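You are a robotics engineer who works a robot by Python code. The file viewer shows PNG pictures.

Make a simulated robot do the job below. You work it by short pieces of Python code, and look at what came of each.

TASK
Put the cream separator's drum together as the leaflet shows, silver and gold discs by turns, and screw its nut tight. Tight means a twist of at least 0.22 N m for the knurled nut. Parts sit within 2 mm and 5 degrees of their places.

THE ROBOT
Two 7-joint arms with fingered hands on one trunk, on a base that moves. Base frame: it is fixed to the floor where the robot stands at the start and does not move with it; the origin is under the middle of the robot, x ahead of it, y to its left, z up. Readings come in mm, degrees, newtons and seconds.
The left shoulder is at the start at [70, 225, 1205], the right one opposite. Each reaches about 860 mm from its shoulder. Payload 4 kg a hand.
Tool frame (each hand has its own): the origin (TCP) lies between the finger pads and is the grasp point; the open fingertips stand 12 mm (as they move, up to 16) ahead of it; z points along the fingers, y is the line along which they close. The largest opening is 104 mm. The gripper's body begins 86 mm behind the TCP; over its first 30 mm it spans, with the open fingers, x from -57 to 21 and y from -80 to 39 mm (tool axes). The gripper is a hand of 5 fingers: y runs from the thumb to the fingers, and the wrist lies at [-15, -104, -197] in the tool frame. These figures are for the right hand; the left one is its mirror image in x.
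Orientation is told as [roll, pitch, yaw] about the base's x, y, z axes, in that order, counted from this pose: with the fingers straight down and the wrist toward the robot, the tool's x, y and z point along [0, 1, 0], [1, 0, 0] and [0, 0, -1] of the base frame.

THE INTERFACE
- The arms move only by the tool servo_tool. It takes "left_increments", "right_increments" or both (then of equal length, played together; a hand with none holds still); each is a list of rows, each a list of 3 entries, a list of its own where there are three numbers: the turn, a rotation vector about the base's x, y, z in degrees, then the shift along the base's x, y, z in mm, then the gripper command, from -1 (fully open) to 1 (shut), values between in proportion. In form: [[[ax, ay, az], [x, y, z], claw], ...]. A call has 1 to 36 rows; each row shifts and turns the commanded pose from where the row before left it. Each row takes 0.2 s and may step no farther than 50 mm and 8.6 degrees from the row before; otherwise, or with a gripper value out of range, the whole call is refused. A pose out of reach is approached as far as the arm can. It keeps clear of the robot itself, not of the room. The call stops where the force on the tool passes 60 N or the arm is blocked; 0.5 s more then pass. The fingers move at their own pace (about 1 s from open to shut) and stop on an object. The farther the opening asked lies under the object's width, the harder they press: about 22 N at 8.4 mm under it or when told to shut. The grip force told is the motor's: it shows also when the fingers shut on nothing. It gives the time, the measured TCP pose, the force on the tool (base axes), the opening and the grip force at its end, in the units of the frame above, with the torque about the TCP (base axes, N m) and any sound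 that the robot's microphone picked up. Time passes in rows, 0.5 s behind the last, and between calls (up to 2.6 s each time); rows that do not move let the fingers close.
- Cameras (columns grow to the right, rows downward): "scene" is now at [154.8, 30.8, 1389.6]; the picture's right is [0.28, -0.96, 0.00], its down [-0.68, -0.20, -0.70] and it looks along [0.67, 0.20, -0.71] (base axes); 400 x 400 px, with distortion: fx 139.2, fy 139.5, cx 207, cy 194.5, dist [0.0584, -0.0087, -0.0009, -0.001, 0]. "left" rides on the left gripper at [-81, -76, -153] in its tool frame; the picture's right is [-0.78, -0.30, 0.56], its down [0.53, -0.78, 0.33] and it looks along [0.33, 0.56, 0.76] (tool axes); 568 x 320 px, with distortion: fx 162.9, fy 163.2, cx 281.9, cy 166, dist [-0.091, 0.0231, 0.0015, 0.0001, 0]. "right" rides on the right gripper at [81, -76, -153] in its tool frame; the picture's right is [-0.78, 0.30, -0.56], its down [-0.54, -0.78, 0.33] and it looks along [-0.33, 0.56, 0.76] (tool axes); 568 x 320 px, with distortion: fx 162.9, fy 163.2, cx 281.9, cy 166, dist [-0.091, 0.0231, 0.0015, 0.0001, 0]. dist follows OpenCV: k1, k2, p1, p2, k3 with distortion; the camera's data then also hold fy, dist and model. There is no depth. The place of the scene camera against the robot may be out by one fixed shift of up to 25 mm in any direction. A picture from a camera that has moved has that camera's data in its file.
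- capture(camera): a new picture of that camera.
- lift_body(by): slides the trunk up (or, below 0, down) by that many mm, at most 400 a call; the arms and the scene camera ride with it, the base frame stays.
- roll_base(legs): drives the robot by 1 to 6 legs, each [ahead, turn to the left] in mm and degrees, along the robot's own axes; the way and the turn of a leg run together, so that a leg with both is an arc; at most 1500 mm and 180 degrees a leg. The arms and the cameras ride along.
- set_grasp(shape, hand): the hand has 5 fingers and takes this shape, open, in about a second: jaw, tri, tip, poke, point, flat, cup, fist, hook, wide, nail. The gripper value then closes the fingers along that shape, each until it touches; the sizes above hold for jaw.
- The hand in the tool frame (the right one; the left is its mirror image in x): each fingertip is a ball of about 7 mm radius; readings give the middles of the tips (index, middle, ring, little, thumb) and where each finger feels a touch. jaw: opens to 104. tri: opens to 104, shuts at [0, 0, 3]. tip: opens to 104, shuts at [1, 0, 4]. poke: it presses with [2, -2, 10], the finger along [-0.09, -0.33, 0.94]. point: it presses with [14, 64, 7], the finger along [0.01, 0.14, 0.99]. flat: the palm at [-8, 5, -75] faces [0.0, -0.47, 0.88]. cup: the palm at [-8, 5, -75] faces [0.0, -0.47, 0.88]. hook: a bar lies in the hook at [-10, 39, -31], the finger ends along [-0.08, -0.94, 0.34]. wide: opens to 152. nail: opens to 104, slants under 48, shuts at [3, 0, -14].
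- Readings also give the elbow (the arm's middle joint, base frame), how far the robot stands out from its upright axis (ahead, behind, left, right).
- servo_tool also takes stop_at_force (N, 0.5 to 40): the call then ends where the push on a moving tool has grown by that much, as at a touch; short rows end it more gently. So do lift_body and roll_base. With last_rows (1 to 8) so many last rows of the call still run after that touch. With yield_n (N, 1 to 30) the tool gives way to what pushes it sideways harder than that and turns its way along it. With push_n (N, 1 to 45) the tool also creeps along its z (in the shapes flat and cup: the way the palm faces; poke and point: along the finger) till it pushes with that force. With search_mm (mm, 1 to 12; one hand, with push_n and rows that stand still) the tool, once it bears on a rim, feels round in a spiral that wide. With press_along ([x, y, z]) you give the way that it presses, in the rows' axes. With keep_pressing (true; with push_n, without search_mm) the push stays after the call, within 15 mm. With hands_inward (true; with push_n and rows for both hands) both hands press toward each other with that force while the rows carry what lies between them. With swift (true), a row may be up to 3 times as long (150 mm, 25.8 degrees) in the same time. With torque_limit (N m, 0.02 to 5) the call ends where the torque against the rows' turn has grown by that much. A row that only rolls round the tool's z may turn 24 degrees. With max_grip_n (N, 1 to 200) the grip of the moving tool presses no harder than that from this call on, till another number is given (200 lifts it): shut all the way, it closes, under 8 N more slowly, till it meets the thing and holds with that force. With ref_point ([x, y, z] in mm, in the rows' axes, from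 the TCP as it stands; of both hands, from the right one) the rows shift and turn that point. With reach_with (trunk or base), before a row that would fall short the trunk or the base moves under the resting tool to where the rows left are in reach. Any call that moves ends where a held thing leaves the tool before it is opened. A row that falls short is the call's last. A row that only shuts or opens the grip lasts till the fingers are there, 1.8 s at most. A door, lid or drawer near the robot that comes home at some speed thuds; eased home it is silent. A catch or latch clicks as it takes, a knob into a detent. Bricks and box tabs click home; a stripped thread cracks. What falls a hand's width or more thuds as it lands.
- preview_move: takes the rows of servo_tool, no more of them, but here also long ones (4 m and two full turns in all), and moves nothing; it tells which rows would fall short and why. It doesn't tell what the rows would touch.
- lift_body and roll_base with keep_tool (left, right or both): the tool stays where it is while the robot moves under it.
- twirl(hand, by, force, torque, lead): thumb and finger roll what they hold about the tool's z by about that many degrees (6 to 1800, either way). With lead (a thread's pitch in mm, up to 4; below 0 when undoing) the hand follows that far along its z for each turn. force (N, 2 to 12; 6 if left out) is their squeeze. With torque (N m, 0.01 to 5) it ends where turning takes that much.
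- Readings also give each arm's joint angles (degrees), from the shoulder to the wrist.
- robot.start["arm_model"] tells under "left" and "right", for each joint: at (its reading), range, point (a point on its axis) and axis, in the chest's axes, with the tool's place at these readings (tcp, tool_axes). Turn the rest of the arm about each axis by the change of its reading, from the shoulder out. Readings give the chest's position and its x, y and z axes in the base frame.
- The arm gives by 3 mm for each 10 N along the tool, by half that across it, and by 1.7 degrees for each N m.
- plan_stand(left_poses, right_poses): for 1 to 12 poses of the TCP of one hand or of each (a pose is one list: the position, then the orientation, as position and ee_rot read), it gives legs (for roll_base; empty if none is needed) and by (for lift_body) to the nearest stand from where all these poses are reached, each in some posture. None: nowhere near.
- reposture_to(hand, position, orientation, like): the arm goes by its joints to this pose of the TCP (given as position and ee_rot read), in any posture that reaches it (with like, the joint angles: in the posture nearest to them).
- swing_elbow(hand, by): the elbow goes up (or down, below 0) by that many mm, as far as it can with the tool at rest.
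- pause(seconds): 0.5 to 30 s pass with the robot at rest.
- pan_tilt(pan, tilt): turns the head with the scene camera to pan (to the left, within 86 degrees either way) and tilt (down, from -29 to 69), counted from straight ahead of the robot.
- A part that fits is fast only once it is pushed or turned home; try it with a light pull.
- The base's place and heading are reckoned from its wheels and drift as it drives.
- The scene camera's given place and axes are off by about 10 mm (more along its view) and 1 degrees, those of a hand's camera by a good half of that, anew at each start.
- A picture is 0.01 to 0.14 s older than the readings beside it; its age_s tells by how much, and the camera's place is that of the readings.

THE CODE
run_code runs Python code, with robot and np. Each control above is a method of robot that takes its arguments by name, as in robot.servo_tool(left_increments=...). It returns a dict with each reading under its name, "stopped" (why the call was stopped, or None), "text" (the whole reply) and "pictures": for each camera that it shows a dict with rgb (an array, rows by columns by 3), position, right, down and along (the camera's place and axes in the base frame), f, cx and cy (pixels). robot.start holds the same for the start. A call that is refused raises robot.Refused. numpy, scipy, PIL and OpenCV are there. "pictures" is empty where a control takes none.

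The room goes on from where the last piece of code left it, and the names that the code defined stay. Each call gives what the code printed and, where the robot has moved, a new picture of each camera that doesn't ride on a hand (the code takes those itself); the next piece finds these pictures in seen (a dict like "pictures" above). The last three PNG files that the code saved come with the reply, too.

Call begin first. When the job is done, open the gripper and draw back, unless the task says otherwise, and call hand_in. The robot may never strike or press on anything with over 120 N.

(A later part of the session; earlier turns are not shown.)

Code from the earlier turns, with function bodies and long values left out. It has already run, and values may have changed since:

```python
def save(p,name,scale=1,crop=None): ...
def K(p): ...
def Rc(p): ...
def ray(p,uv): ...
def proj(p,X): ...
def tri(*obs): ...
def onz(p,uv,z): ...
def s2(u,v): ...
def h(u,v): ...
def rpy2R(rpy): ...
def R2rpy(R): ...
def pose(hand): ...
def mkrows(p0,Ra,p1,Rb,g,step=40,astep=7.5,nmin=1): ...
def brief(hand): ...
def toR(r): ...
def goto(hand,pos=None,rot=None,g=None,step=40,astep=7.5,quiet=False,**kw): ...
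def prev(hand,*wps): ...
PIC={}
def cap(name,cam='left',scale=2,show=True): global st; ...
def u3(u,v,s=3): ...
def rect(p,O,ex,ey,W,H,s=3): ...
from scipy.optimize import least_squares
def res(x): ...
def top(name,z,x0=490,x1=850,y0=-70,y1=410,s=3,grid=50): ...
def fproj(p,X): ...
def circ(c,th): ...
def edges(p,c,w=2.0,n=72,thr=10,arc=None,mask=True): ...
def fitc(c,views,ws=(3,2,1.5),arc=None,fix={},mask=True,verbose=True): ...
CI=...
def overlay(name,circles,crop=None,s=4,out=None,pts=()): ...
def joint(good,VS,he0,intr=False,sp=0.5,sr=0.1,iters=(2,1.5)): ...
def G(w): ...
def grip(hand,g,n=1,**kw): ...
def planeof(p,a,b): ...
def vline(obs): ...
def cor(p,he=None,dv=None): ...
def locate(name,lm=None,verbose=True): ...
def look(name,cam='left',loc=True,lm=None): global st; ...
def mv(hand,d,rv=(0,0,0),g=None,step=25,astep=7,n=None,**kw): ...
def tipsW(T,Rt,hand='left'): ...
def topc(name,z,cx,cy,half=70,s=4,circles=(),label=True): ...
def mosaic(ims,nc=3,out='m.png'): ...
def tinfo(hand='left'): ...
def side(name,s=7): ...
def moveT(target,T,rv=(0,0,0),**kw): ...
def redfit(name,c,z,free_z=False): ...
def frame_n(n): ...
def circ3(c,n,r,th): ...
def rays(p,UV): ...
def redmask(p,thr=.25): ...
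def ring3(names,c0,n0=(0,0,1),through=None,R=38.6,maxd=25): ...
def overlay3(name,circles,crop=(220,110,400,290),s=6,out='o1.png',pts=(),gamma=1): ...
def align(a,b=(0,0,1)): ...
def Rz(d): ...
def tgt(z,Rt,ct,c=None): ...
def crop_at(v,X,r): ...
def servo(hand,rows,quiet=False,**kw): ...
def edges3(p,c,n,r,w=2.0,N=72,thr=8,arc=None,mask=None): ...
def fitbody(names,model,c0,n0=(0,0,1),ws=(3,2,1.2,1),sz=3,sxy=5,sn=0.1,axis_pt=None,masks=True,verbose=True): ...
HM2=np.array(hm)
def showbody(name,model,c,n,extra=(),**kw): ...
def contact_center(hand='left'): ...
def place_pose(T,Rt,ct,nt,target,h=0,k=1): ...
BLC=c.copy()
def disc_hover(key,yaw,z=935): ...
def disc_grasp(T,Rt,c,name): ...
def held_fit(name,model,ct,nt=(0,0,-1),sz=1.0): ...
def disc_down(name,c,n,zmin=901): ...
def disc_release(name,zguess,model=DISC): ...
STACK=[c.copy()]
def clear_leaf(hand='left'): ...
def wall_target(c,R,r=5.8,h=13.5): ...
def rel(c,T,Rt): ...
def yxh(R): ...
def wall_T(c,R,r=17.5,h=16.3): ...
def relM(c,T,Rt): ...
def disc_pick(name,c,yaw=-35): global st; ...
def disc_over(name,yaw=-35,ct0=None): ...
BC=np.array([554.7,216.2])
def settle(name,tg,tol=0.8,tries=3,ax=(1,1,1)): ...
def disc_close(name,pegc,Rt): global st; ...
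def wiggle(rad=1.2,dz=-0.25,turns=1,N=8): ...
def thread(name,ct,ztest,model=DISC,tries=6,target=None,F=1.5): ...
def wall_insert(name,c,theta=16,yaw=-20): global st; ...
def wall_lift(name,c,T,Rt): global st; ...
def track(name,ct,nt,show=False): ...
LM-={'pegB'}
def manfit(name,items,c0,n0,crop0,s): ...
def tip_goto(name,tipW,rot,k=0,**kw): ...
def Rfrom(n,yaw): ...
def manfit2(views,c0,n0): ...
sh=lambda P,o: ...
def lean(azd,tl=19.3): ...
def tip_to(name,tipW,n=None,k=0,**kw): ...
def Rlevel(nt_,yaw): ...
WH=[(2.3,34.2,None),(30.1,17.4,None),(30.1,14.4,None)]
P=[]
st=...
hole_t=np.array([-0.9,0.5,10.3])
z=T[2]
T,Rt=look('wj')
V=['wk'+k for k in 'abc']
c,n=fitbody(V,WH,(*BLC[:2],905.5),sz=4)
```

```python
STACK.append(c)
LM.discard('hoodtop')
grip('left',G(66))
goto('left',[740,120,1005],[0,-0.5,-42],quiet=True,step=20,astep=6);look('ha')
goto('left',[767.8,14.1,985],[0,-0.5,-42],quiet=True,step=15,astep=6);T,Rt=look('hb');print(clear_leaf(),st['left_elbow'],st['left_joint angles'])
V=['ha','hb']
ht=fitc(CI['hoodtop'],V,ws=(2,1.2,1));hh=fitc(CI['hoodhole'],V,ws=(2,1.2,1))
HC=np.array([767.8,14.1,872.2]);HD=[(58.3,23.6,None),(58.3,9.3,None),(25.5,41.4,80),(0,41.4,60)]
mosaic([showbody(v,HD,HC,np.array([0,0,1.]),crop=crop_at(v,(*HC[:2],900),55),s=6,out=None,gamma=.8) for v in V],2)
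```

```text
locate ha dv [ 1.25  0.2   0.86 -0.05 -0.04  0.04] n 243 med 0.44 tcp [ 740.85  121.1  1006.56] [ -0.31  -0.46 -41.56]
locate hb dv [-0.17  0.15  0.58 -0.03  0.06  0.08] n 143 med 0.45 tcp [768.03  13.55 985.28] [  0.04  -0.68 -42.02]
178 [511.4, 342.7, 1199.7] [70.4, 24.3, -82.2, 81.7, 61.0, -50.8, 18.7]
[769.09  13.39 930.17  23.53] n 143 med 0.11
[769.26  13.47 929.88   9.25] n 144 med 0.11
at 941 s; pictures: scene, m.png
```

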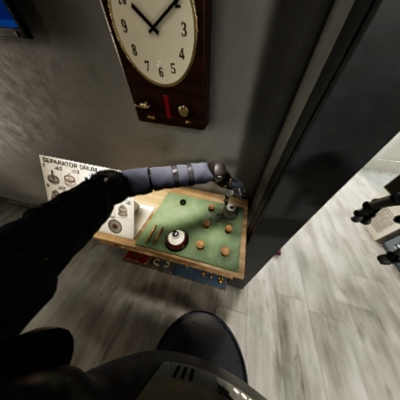

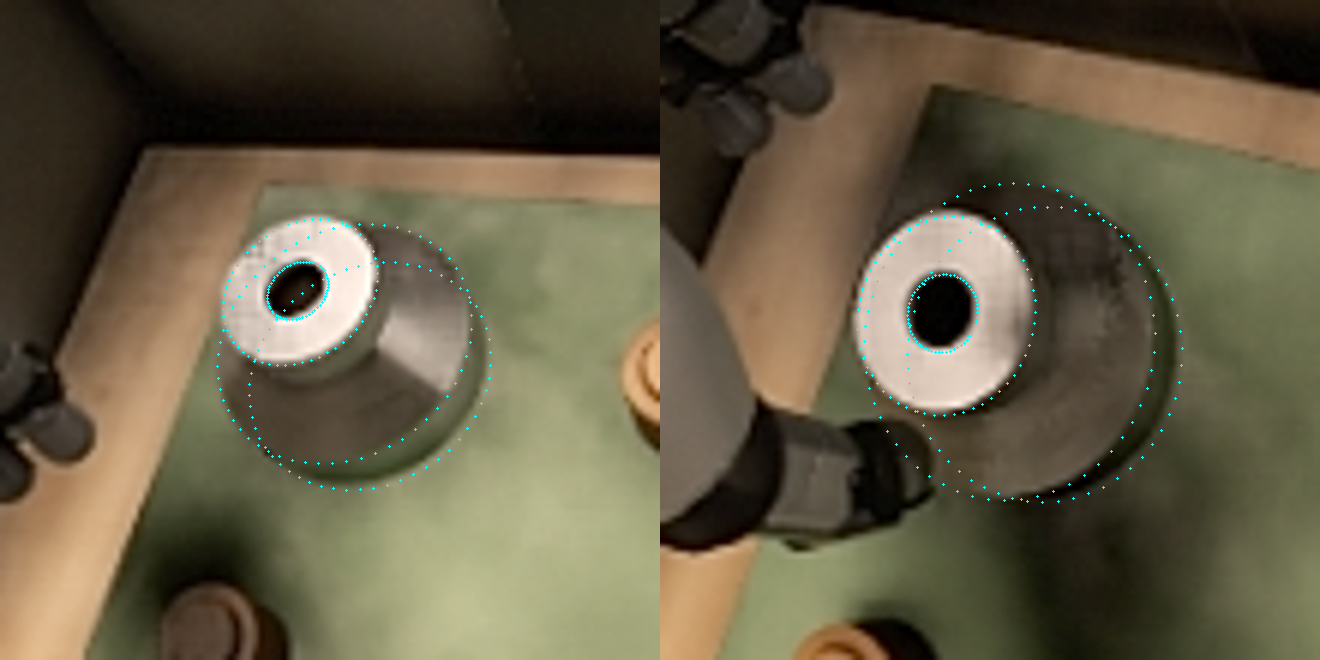

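```python
HC=np.array([768.7,13.7,872.2]);HD=[(58.2,23.55,None),(58.2,9.3,None)]
moveT([HC[0],HC[1],945],T,n=8,stop_at_force=2,quiet=True)
T,Rt=look('hc');c,n=fitbody(['hc'],HD,HC,sz=.3,sn=.003);HC=c
tg=np.r_[HC[:2],924]-Rt@[0,0.3,3.6]
moveT(tg,T,n=9,stop_at_force=1.5,quiet=True)
T,Rt=look('hd');c,n=fitbody(['hd'],HD,HC,sz=.3,sn=.003);print(Rt.T@(c-T));brief('left')
e=Rt.T@(c-T)-[0,.3,55.4]
if np.linalg.norm(e)>1.6:
    mv('left',Rt@e*.8,n=2,stop_at_force=2,quiet=True);T,Rt=look('hd');c,n=fitbody(['hd'],HD,HC,sz=.3,sn=.003);print(Rt.T@(c-T))
grip('left',G(55),max_grip_n=16);grip('left',G(30),max_grip_n=16);brief('left');tinfo()
T,Rt=look('he');c,n=fitbody(['he'],HD,HC,sz=.7,sxy=2,sn=.02);print(Rt.T@(c-T),Rt.T@n)
showbody('he',HD,c,n,s=7,crop=(225,130,355,270),gamma=.8)
```

```text
locate hc dv [ 0.17  1.02 -0.69 -0.04  0.03  0.04] n 118 med 0.48 tcp [768.37  13.12 942.91] [  0.05  -0.7  -42.06]
body [768.89  13.55 871.97] n [0.001, -0.0, 1.0] tilt 0.1 pts 91 med 0.31
locate hd dv [-0.44  0.64 -0.58 -0.07  0.06  0.02] n 104 med 0.65 tcp [767.96  14.24 929.02] [  0.01  -0.71 -42.08]
body [769.07  13.24 871.81] n [0.002, 0.0, 1.0] tilt 0.1 pts 80 med 0.35
[-0.01  0.79 57.23]
t947 left pos [768.4, 13.6, 929.6] rot [0.1, -0.7, -42.1] F [0.24, -0.07, -0.37] T [-0.02, -0.01, -0.02] w 65.3 g 0.0 stop None {}
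locate hd dv [ 0.6   0.8  -0.48 -0.06  0.04  0.02] n 100 med 0.45 tcp [771.3   14.2  925.92] [  0.03  -0.71 -42.08]
body [769.04  13.32 871.9 ] n [0.001, -0.0, 1.0] tilt 0.1 pts 76 med 0.34
[-2.2  -1.76 54.  ]
t950 left pos [771.0, 13.5, 926.3] rot [0.1, -0.7, -42.1] F [-0.15, 0.18, 0.21] T [-0.01, -0.03, 0.04] w 39.8 g 16.3 stop None {'left_touch': [[-7.9, 23.9, 4.0], [7.1, 23.2, 2.6], None, None, [0.8, -22.4, 2.9]]}
  tips [[-9.9, 28.1, 4.2], [8.4, 27.2, 2.9], [25.1, -6.3, -60.0], [36.1, -7.0, -66.2], [-0.5, -27.0, 3.0]] 
  touch [[-7.9, 23.9, 4.0], [7.1, 23.2, 2.6], None, None, [0.8, -22.4, 2.9]]
locate he dv [ 0.7   0.86 -0.6  -0.08  0.06  0.03] n 100 med 0.57 tcp [771.9   14.26 925.8 ] [  0.    -0.7  -42.07]
body [770.68  12.16 871.92] n [0.008, -0.007, 1.0] tilt 0.6 pts 79 med 0.32
[-2.38 -0.17 53.88] [-0.    0.02 -1.  ]
at 951 s; pictures: scene, o1.png
```

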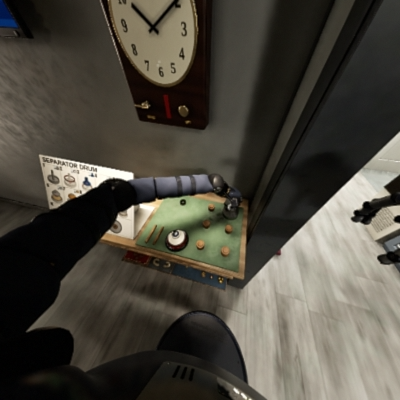

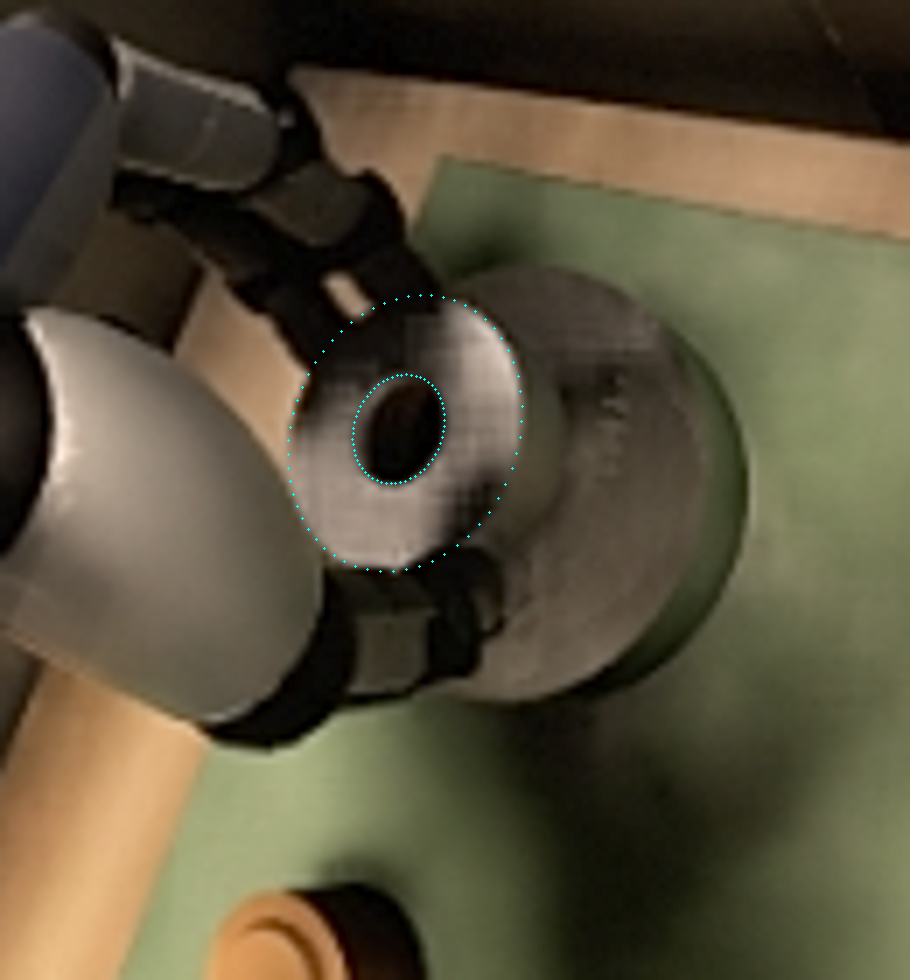

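```python
mv('left',[0,0,14],n=6);st=robot.pause(seconds=1);brief('left');tinfo()
mv('left',[0,0,1035-pose('left')[0][2]],step=12,quiet=True)
goto('left',[680,130,1035],[0,-0.5,-35],step=15,astep=5,quiet=True)
goto('left',[BC[0]+2,BC[1]+1,1035],[0,-0.5,-30],step=15,astep=5,quiet=True);print(st['left_joint angles'],clear_leaf())
P=[]
for k in range(4):
    st=robot.pause(seconds=.5);P.append(contact_center()[0])
print(np.mean(P,0),contact_center()[1]);brief('left')
HD2=[(58.2,23.55,None),(58.2,9.3,None),(0,40.6,50)]
T,Rt=look('hf');c,n=held_fit('hf',HD2,np.array([-2,0,54]))
showbody('hf',HD2,c,n,s=6,crop=(225,130,385,290),gamma=.8)
```

```text
t952 left pos [770.1, 13.8, 941.6] rot [0.1, -0.7, -42.1] F [0.0, -0.9, -1.9] T [0.02, 0.0, -0.02] w 39.2 g 15.9 stop None {'left_touch': [[-7.3, 23.0, 4.0], [6.9, 21.6, 3.4], None, None, [-0.1, -22.4, 3.1]]}
t953 left pos [770.1, 13.5, 941.4] rot [0.1, -0.7, -42.1] F [-0.1, -0.06, -1.43] T [0.01, 0.01, -0.03] w 38.2 g 16.2 stop None {'left_touch': [[-7.6, 23.4, 4.2], [7.2, 22.4, 4.4], None, None, [-0.3, -22.1, 3.0]]}
  tips [[-9.0, 26.8, 4.9], [8.8, 26.8, 3.7], [25.2, -4.9, -64.7], [36.6, -5.7, -70.9], [0.0, -27.1, 2.5]] 
  touch [[-7.6, 23.4, 4.2], [7.2, 22.4, 4.4], None, None, [-0.3, -22.1, 3.0]]
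[63.1, 76.8, -78.0, 137.8, 52.7, -53.9, 39.5] 206
[-0.4   0.96  3.69] 22.697245334516694
t962 left pos [556.6, 217.0, 1035.6] rot [-0.1, -0.3, -29.9] F [-0.11, -0.14, -1.32] T [0.0, 0.03, 0.01] w 37.8 g 15.9 stop None {'left_touch': [[-7.0, 22.3, 3.6], [6.6, 22.4, 4.5], None, None, [0.2, -22.0, 3.5]]}
locate hf dv [-0.71  0.71  0.5  -0.03 -0.04 -0.09] n 289 med 0.4 tcp [ 555.89  217.71 1036.1 ] [ -0.11  -0.35 -29.99]
body [556.94 213.65 979.24] n [0.025, 0.004, 1.0] tilt 1.4 pts 157 med 0.37
   tool [-2.89  2.6  56.88] [ 0.01  0.03 -1.  ]
at 963 s; pictures: scene, o1.png
```

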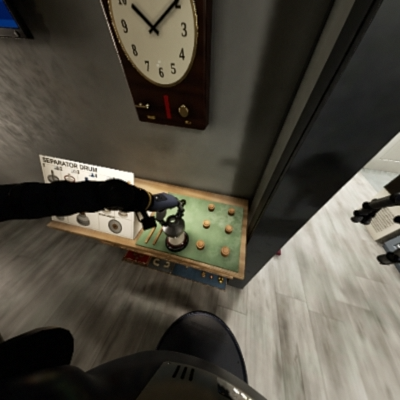

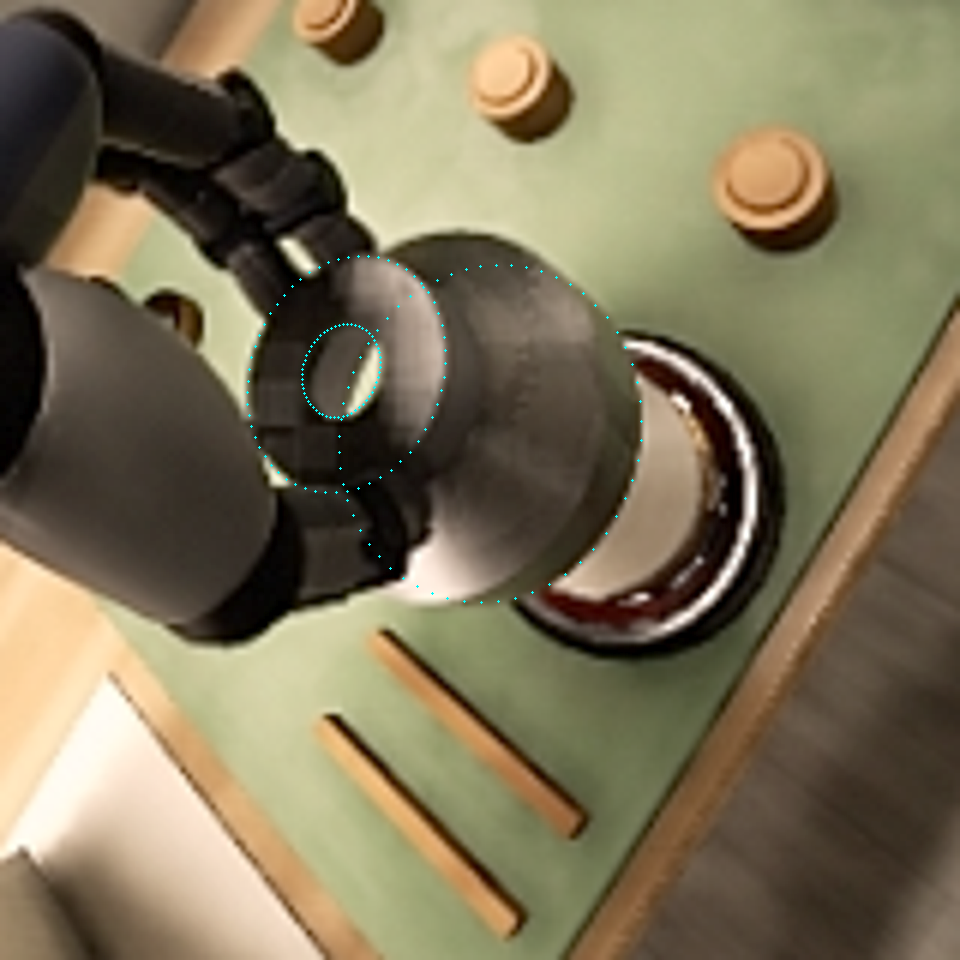

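```python
hole_t=np.array([-1.7,1.2,-3.5])
moveT(tgt(985,Rt,hole_t,BLC),T,n=14,stop_at_force=2,quiet=True)
T,Rt=look('hg');moveT(tgt(963,Rt,hole_t,BLC),T,n=10,stop_at_force=2)
T,Rt=look('hh');print(T+Rt@hole_t)
c,n=held_fit('hh',HD2,np.array([-2,0.3,54]),sz=.3);print('top',c+58.2*n)
showbody('hh',HD2,c,n,[((*BC[:2],958),(0,0,1),8)],s=6,crop=(225,130,385,290),gamma=.7)
```

```text
locate hg dv [-0.54  1.    0.27  0.02  0.02 -0.1 ] n 294 med 0.41 tcp [556.46 215.4  984.47] [ -0.09  -0.28 -30.  ]
t969 left pos [554.4, 219.8, 964.1] rot [-0.1, -0.3, -29.9] F [-0.5, 0.5, -1.1] T [-0.01, 0.03, 0.0] w 37.8 g 16.4 stop None {'left_touch': [[-4.9, 23.0, 3.1], [6.7, 23.3, 4.4], None, None, [0.6, -22.1, 3.3]]}
locate hh dv [-1.14  0.18  0.56 -0.01  0.06 -0.09] n 278 med 0.4 tcp [553.26 219.78 964.76] [ -0.14  -0.26 -29.99]
[553.44 217.73 968.27]
body [552.23 216.62 909.97] n [0.022, 0.03, 0.999] tilt 2.1 pts 158 med 0.50
   tool [-3.13  0.44 54.8 ] [ 0.03  0.01 -1.  ]
top [553.52 218.33 968.13]
at 969 s; pictures: scene, o1.png
```

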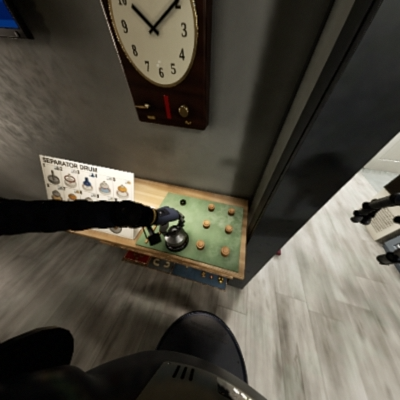

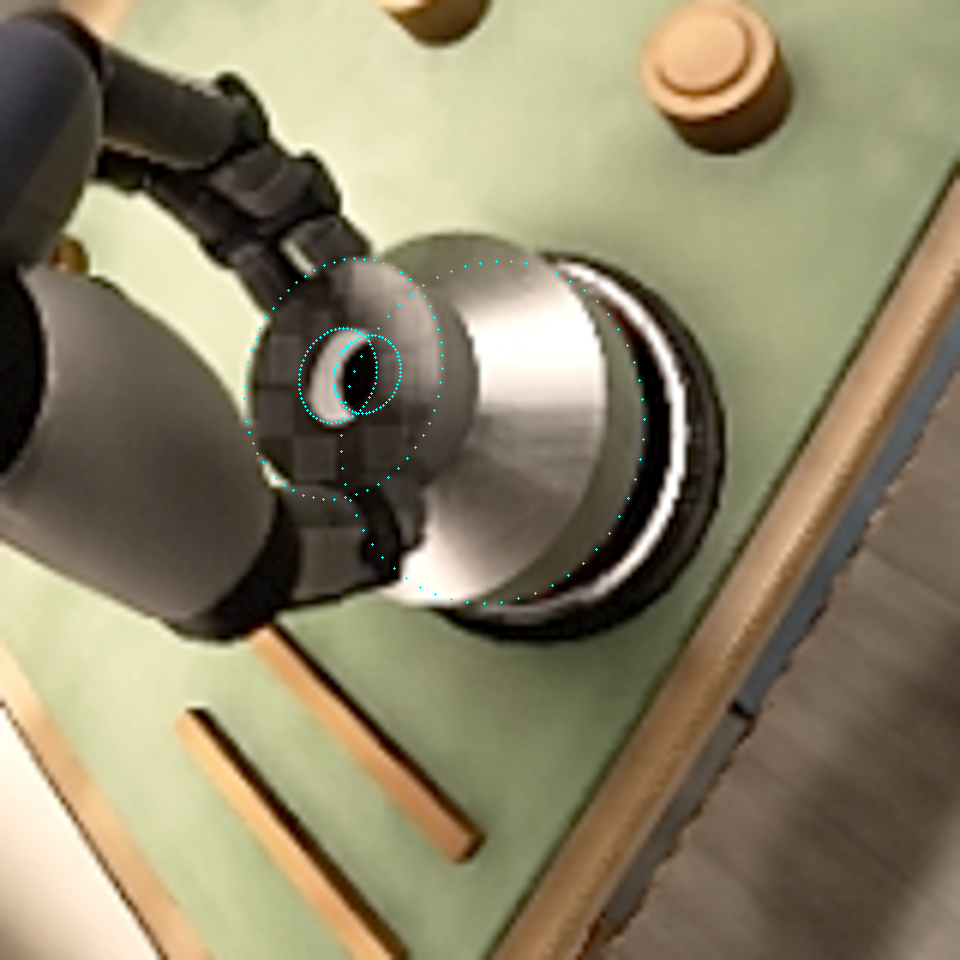

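```python
hole_t=np.array([-1.5,1.2,-3.5])
ok=thread('hi',hole_t,949,F=2);print(ok);brief('left')
T,Rt=look('hj');print(T+Rt@hole_t)
c,n=held_fit('hj',[HD2[0],HD2[2]],np.array([-2,0.3,54.5]),sz=.3);print('top',c+58.2*n)
showbody('hj',HD2,c,n,[((*BC[:2],958),(0,0,1),8)],s=6,crop=(225,130,385,290),gamma=.7)
```

```text
locate hi dv [-1.03  0.15  0.53 -0.02  0.04 -0.08] n 271 med 0.39 tcp [553.47 219.75 964.73] [ -0.13  -0.28 -29.98]
   off [-0.95  1.56]
t974 left pos [553.8, 217.4, 951.6] rot [-0.1, -0.3, -29.9] F [-0.4, 2.1, -1.7] T [-0.01, -0.01, -0.03] w 39.2 g 16.5 stop stopped in row 15 (left hand): the force on the tool changed by as much as was asked; the commanded pose now lies on the row's line, as far along as the tool got {'left_touch': [[-6.3, 22.8, 3.6], [7.4, 22.4, 3.6], None, None, [0.3, -23.2, 3.3]]}
locate hi dv [-0.81 -0.07  0.05  0.04 -0.01 -0.09] n 279 med 0.42 tcp [552.99 217.23 951.75] [ -0.06  -0.29 -29.99]
   off [-1.43 -0.95]
True
t976 left pos [555.6, 218.1, 947.8] rot [-0.2, -0.4, -30.0] F [-3.2, -0.3, -0.8] T [0.0, -0.03, -0.04] w 39.2 g 16.2 stop None {'left_touch': [[-7.0, 23.4, 3.3], [6.7, 21.6, 4.4], None, None, [-1.2, -22.8, 2.9]]}
locate hj dv [-0.97  0.13  1.06 -0.05 -0.07  0.05] n 278 med 0.41 tcp [554.83 218.33 948.66] [ -0.21  -0.49 -29.85]
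[555.11 216.46 952.18]
body [550.91 214.56 894.05] n [0.055, 0.029, 0.998] tilt 3.6 pts 134 med 0.37
   tool [-5.02 -1.99 54.62] [ 0.05  0.04 -1.  ]
top [554.11 216.23 952.13]
at 977 s; pictures: scene, o1.png
```

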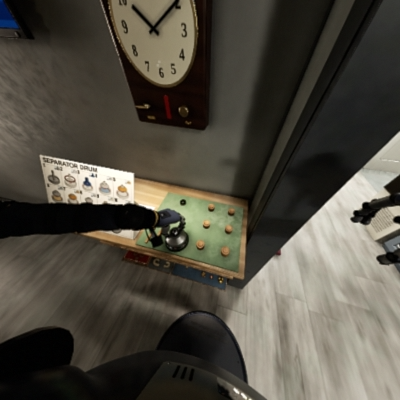

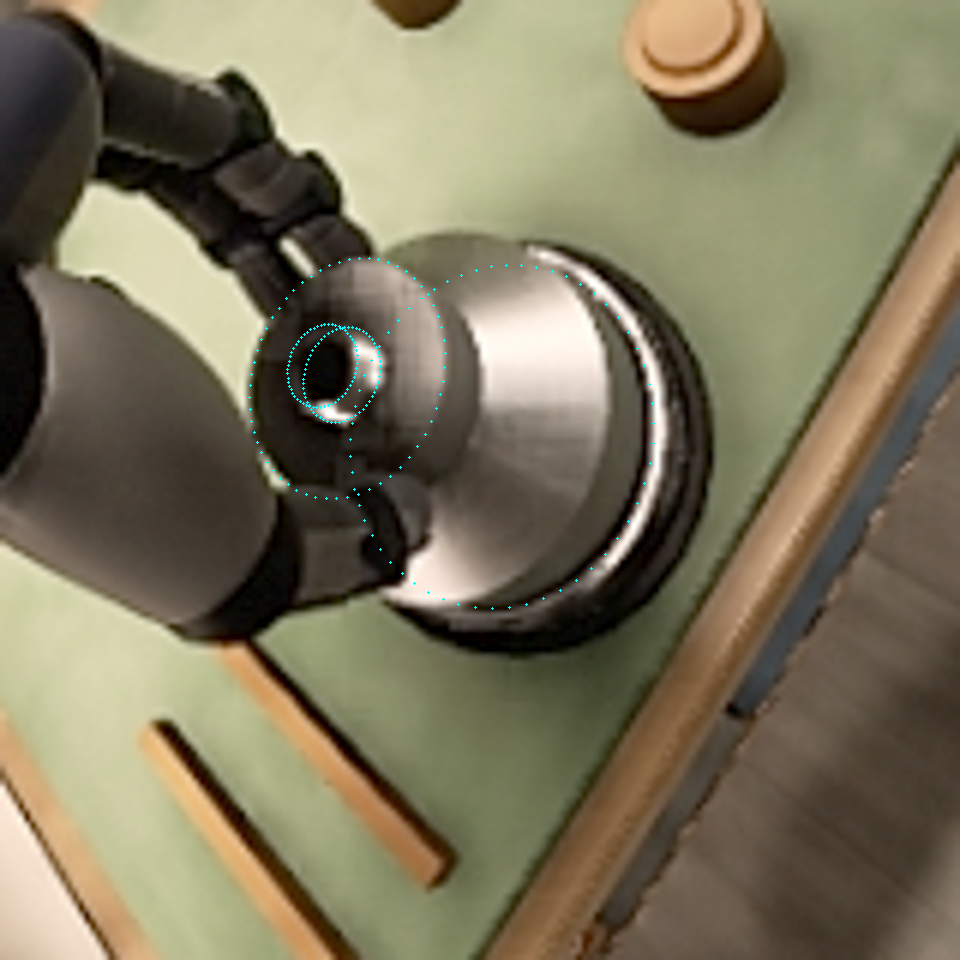

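```python
mv('left',[-1.8,-0.2,0.3],[1.3,-2.2,0],n=2)
T,Rt=look('hk');brief('left')
c,n=held_fit('hk',[HD2[0],HD2[2]],np.array([-4,-1,54.5]),(0.04,0.03,-1),sz=.3);print('top',c+58.2*n)
mv('left',[0,0,-13],n=13,stop_at_force=3.5)
T,Rt=look('hl');brief('left')
c,n=held_fit('hl',[HD2[0]],np.array([-3,-1,54.5]),(0.03,0.02,-1),sz=.3);print('top',c+58.2*n)
showbody('hl',HD2,c,n,[((*BC[:2],958),(0,0,1),8)],s=6,crop=(225,130,385,290),gamma=.7)
```

```text
t977 left pos [553.8, 217.1, 948.6] rot [2.5, -1.6, -30.0] F [-0.3, 0.8, -1.0] T [-0.03, 0.01, -0.01] w 38.1 g 16.4 stop None {'left_touch': [[-6.9, 23.3, 3.7], [7.4, 23.1, 4.2], None, None, [1.1, -22.2, 3.2]]}
locate hk dv [-0.56  0.7   0.51 -0.01 -0.09  0.  ] n 271 med 0.45 tcp [552.94 217.9  949.01] [  2.34  -1.68 -30.  ]
t978 left pos [553.5, 217.2, 948.5] rot [2.3, -1.6, -30.0] F [-0.22, 0.07, -1.45] T [0.0, 0.02, 0.02] w 38.1 g 15.5 stop None {'left_touch': [[-7.4, 22.8, 3.6], [7.5, 22.5, 3.9], None, None, [2.0, -22.7, 2.6]]}
body [550.64 214.55 894.47] n [0.043, 0.038, 0.998] tilt 3.3 pts 132 med 0.56
   tool [-6.27 -1.91 54.3 ] [ 0.09  0.05 -0.99]
top [553.17 216.74 952.57]
t981 left pos [553.8, 217.2, 941.6] rot [2.4, -1.5, -30.0] F [0.9, -0.2, 0.3] T [0.01, 0.01, 0.01] w 38.7 g 16.2 stop stopped in row 11 (left hand): the force on the tool changed by as much as was asked; the commanded pose now lies on the row's line, as far along as the tool got {'left_touch': [[-7.1, 23.4, 3.8], [6.5, 22.3, 4.0], None, None, [0.9, -22.0, 3.0]]}
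locate hl dv [-0.69 -0.21 -0.01 -0.01 -0.09  0.06] n 284 med 0.44 tcp [553.21 217.09 941.69] [  2.44  -1.58 -29.94]
t981 left pos [553.9, 217.3, 941.7] rot [2.4, -1.5, -30.0] F [-0.24, -0.01, -0.66] T [0.03, 0.01, 0.01] w 38.7 g 16.2 stop None {'left_touch': [[-6.6, 22.9, 3.6], [6.4, 22.4, 4.0], None, None, [1.4, -22.8, 2.8]]}
body [551.76 215.79 886.87] n [0.038, 0.006, 0.999] tilt 2.2 pts 49 med 0.52
   tool [-4.17 -2.11 54.66] [ 0.07  0.06 -1.  ]
top [553.98 216.12 945.02]
at 981 s; pictures: scene, o1.png
```

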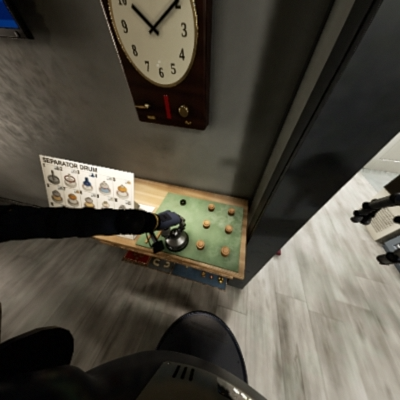

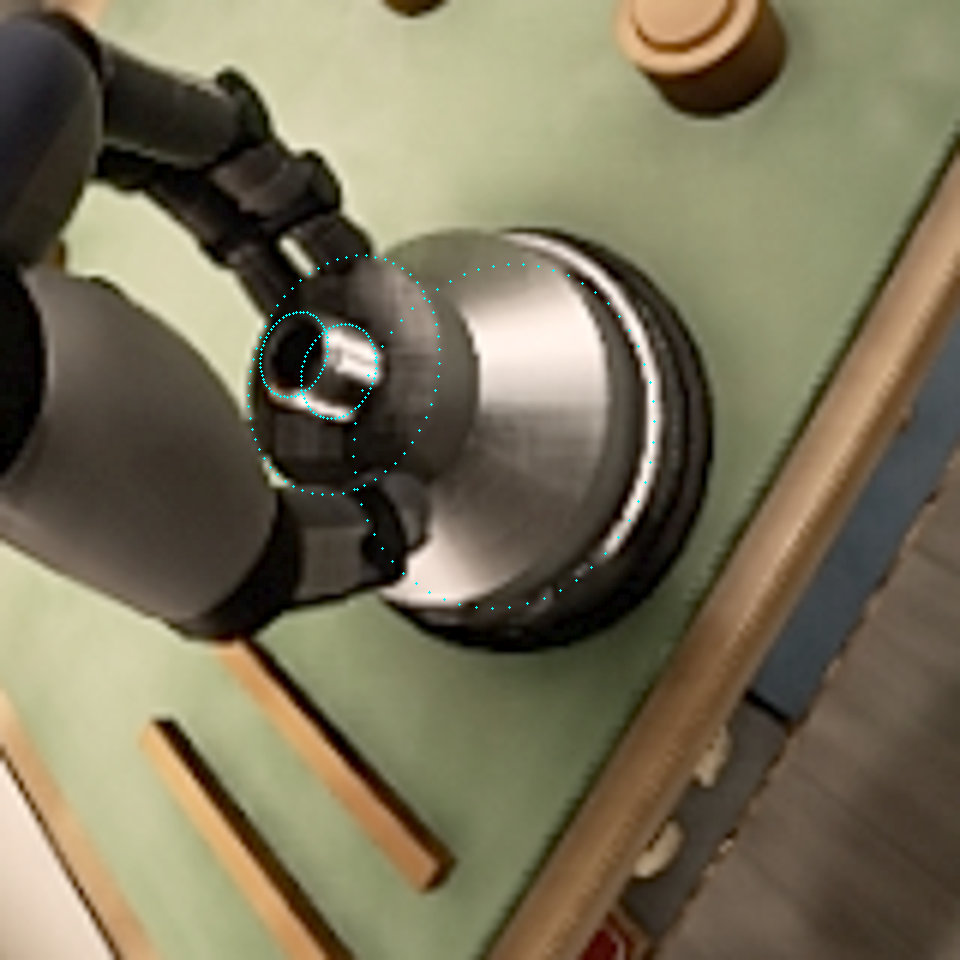

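```python
grip('left',G(68));robot.pause(seconds=.7)
mv('left',[0,0,1005-pose('left')[0][2]],step=12,max_grip_n=200,quiet=True)
look('hma')
goto('left',[600,270,1015],[0,-28,-20],quiet=True);look('hmb')
goto('left',[640,275,1015],[0,0,-10],quiet=True);look('hmc')
V=['hm'+k for k in 'abc']
c,n=fitbody(V,[HD2[0]],(*BLC[:2],886),sz=4);print('top',c+58.2*n)
ht=fitc([*BC[:2],944,23.55],V,ws=(2,1.2,1))
mosaic([showbody(v,HD2[:2],c,n,[((*BC[:2],958),(0,0,1),8)],crop=crop_at(v,(*BC,915),50),s=5,out=None,gamma=.8) for v in V],3)
```

```text
locate hma dv [ 0.46  0.17  0.38 -0.03 -0.03  0.03] n 288 med 0.4 tcp [ 554.66  217.67 1006.28] [  2.29  -1.55 -30.07]
locate hmb dv [ 0.31 -0.78 -0.95  0.05 -0.07  0.05] n 304 med 0.42 tcp [ 600.21  269.92 1011.65] [ -0.42 -28.25 -19.59]
locate hmc dv [-1.48 -0.63 -0.63 -0.05 -0.1   0.02] n 309 med 0.41 tcp [ 638.72  273.47 1015.37] [  0.17  -0.21 -10.18]
body [554.73 216.11 885.11] n [0.008, 0.012, 1.0] tilt 0.8 pts 167 med 0.34
top [555.17 216.8  943.3 ]
[555.27 216.78 943.13  23.63] n 209 med 0.13
at 989 s; pictures: scene, m.png
```

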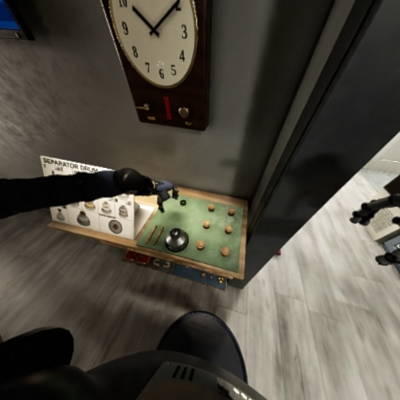

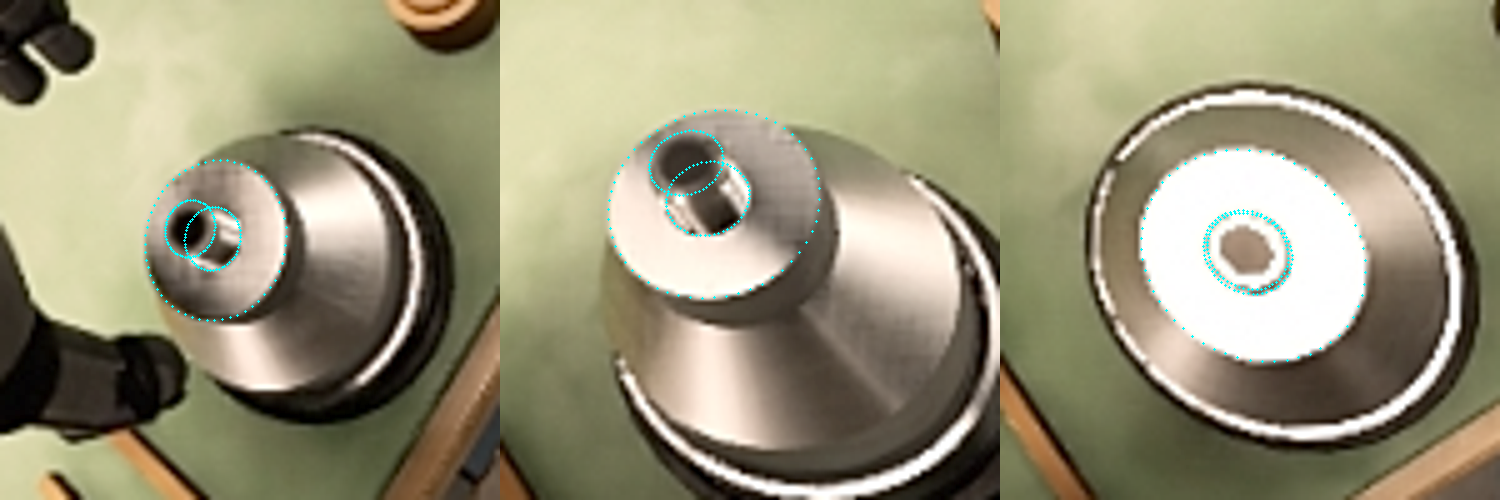

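```python
STACK.append(c)
sp=fitc([*BC[:2],957.5,8],V,ws=(1.5,1.2,1));sp2=fitc([*BC[:2],957.5,6],V,ws=(1.5,1.2,1))
grip('left',G(56))
NC=np.array([764.,278.,872.2])
goto('left',[735,265,990],[0,-0.5,0],quiet=True,step=20,astep=6);print(clear_leaf(),st['left_elbow'],st['left_joint angles']);look('na')
goto('left',[790,310,935],[0,-0.5,0],quiet=True,step=12,astep=6);print(clear_leaf(),st['left_elbow'],st['left_joint angles']);look('nb')
goto('left',[764,278,920],[0,-0.5,0],quiet=True,step=12,astep=6);print(clear_leaf(),st['left_elbow'],st['left_joint angles']);look('nc')
V=['na','nb','nc']
mosaic([overlay3(v,[],crop=crop_at(v,(764,278,880),25),s=10,out=None,gamma=.6) for v in V],3)
```

```text
[554.66 216.24 957.51   7.36] n 145 med 0.14
[554.07 216.57 959.84   5.82] n 176 med 0.33
135 [399.7, 486.5, 1219.8] [62.0, 56.1, -74.7, 103.0, 43.6, -60.8, 54.6]
locate na dv [-1.45 -0.52  0.91 -0.02 -0.07  0.03] n 138 med 0.45 tcp [733.45 266.08 990.31] [-0.12 -0.47  0.13]
73 [416.0, 466.9, 1199.7] [61.0, 50.9, -76.9, 83.7, 47.5, -48.5, 44.4]
locate nb dv [ 0.51  0.25 -0.48  0.02 -0.01  0.02] n 48 med 0.19 tcp [788.61 308.85 935.92] [ 0.02 -0.41  0.12]
98 [411.3, 470.8, 1192.9] [57.6, 50.5, -76.9, 89.6, 40.1, -50.9, 52.5]
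locate nc dv [-1.44 -0.65 -0.07  0.01  0.   -0.05] n 75 med 0.44 tcp [764.16 277.75 920.13] [ 0.01 -0.4   0.05]
at 996 s; pictures: scene, m.png
```

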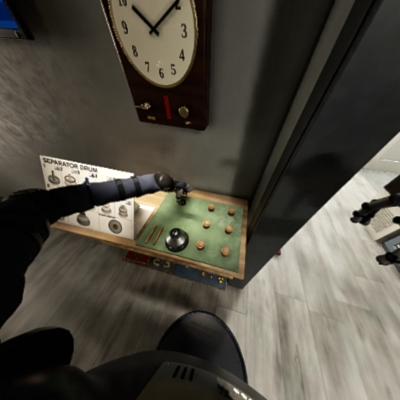

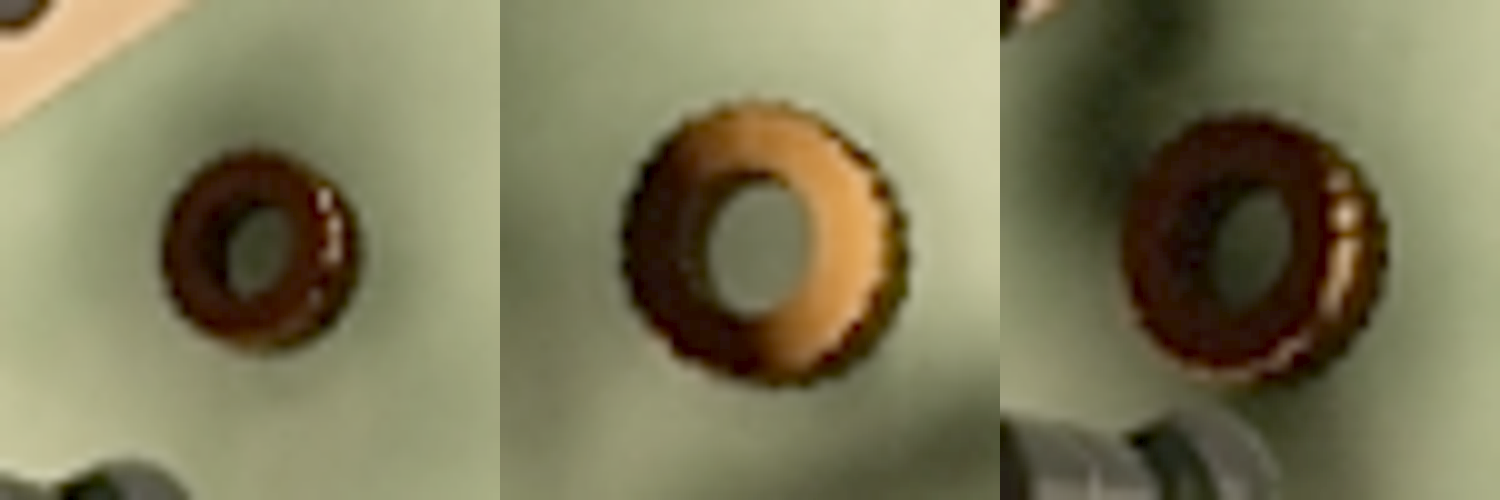

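```python
def fitnut(V,x0,ws=(2,1.5,1,1),fixz=None):
    C=[cor(PIC[v]) for v in V];x=np.array(x0,float);nz=np.array([0,0,1.])
    def cs(x): return [(x[2]+x[3],x[4],-75),(x[2],x[4],75),(x[2]+x[3],x[5],70),(x[2],x[5],-70)]
    for w in ws:
        E=[(p,k,*edges3(p,np.r_[x[:2],z],nz,r,w,N=24,arc=a,mask=HM2)) for p in C for k,(z,r,a) in enumerate(cs(x))]
        def rs(y):
            cc=cs(y);return np.concatenate([((fproj(p,circ3(np.r_[y[:2],cc[k][0]],nz,cc[k][1],th))-U)*Nn).sum(1) for p,k,th,U,Nn in E]+[[(y[2]-x0[2])*(5 if fixz else 0.05)]])
        s=least_squares(rs,x,loss='cauchy',f_scale=.4);x=s.x
    print('nut',x,'med',np.median(abs(s.fun)).round(2),len(s.fun));return x
NX=fitnut(V,[764,278,872.2,12,18,8.5],fixz=True);fitnut(V,[764,278,872.2,12,18,8.5])
NUT=[(NX[3],NX[4],-75),(0,NX[4],75),(NX[3],NX[5],70),(0,NX[5],-70)]
mosaic([showbody(v,NUT,NX[:3],np.array([0,0,1.]),crop=crop_at(v,(764,278,880),25),s=10,out=None,gamma=.6) for v in V],3)
```

```text
nut [763.97 276.22 877.84  11.76  17.54   9.05] med 0.14 282
nut [763.94 276.18 877.91  11.8   17.52   9.06] med 0.13 282
at 996 s; pictures: m.png
```

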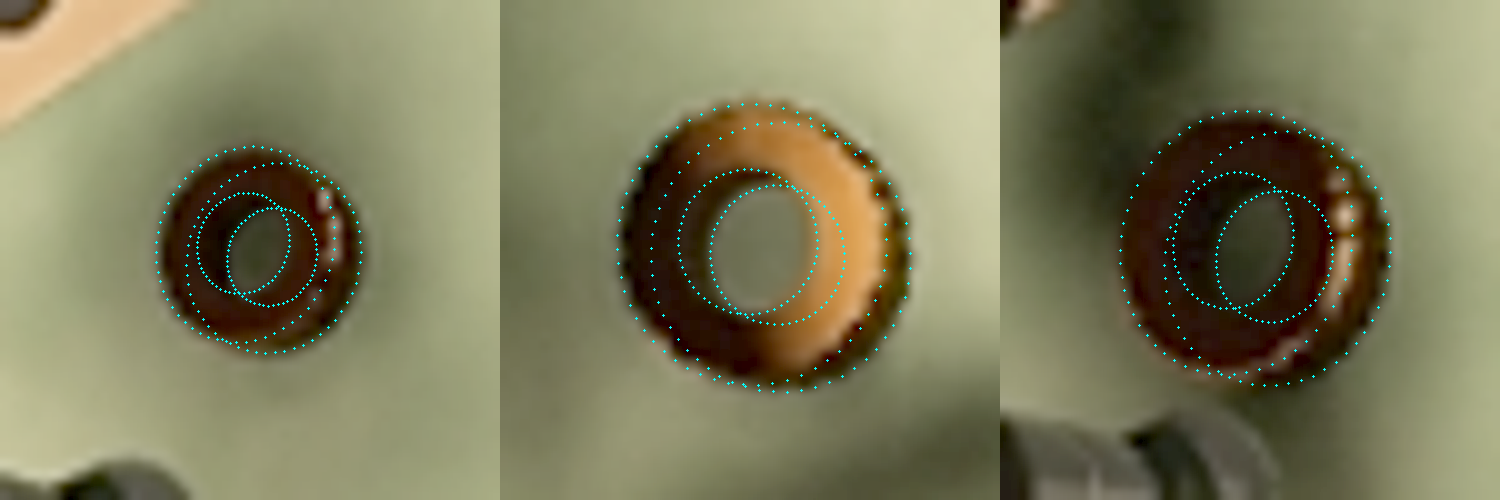

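```python
V2=['na','nc','wb','s3k','s3n','s3l','wa','wkc']
V2=[v for v in V2 if v in PIC]
NX2=fitnut(V2,[764,278,872.2,12,18,9.2],ws=(3,2,1.5,1,1))
NUT=[(NX2[3],NX2[4],-75),(0,NX2[4],75),(NX2[3],NX2[5],70),(0,NX2[5],-70)]
mosaic([showbody(v,NUT,NX2[:3],np.array([0,0,1.]),crop=crop_at(v,(764,278,880),20),s=8,out=None,gamma=.6) for v in V2],4)
```

```text
nut [765.29 277.29 873.97  12.24  17.63   9.02] med 0.25 685
at 996 s; pictures: m.png
```

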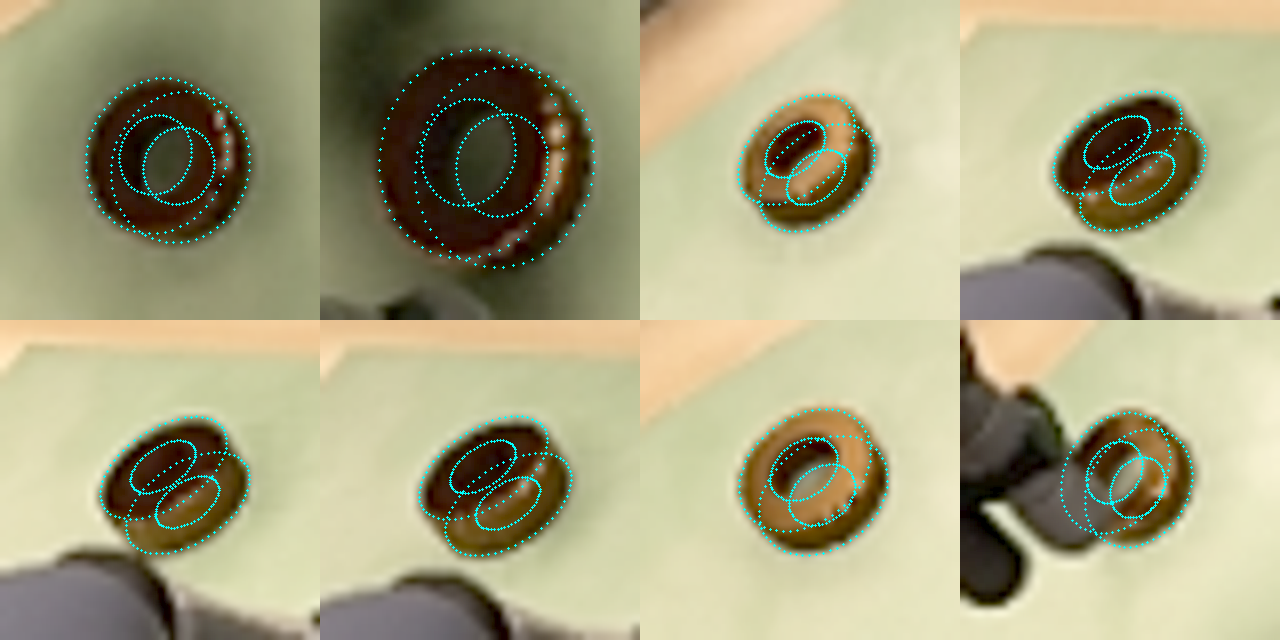

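```python
NUT=[(12.3,17.7,-75),(0,17.7,75),(12.3,9.05,70),(0,9.05,-70)]
def nut_rel(name,z0=872.6,c0=(765.5,277.5)):
    T,Rt=look(name,lm=None);c,n=fitbody([name],NUT,(*c0,z0),sz=.05,sn=.003,ws=(3,2,1),verbose=False);print('   nut',c,'in tool',Rt.T@(c-T));return T,Rt,c
grip('left',G(52))
T,Rt,c=nut_rel('nd')
moveT(np.r_[c[:2],897],T,n=8,stop_at_force=2,quiet=True)
T,Rt,c=nut_rel('ne')
moveT(np.r_[c[:2]-(Rt@[0,.3,0])[:2],882],T,n=15,stop_at_force=1.5);tinfo()
T,Rt,c=nut_rel('nf');print(clear_leaf())
showbody('nf',NUT,c,np.array([0,0,1.]),s=8,crop=(235,140,335,250),gamma=.6,pts=tipsW(T,Rt))
```

```text
locate nd dv [-1.42 -0.68  0.04  0.01  0.01 -0.03] n 75 med 0.42 tcp [764.28 277.82 920.34] [ 0.01 -0.39  0.07]
   nut [765.98 278.47 872.61] in tool [ 0.64  1.38 47.74]
locate ne dv [-0.95 -0.5   0.71 -0.    0.04  0.03] n 63 med 0.47 tcp [766.85 278.1  896.51] [-0.   -0.36  0.13]
   nut [765.74 278.32 872.61] in tool [ 0.22 -1.25 23.89]
t1004 left pos [765.5, 280.4, 884.2] rot [0.0, -0.4, 0.1] F [-0.5, -1.0, 0.0] T [-0.01, 0.03, -0.02] w 52.0 g 0.0 stop stopped in row 14 (left hand): the force on the tool changed by as much as was asked; the commanded pose now lies on the row's line, as far along as the tool got {'left_touch': [None, None, None, None, [-4.3, -38.1, 11.2]]}
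  tips [[-8.2, 33.5, 4.1], [8.3, 34.9, 4.5], [25.0, -7.2, -54.5], [35.9, -7.9, -62.1], [0.5, -34.5, 3.1]] 
  touch [None, None, None, None, [-4.3, -38.1, 11.2]]
locate nf dv [-0.83  0.86 -0.82  0.03  0.03  0.03] n 51 med 0.19 tcp [764.67 281.26 883.38] [ 0.03 -0.37  0.13]
   nut [765.94 276.98 872.62] in tool [-4.28  1.19 10.77]
89
at 1004 s; pictures: scene, o1.png
```

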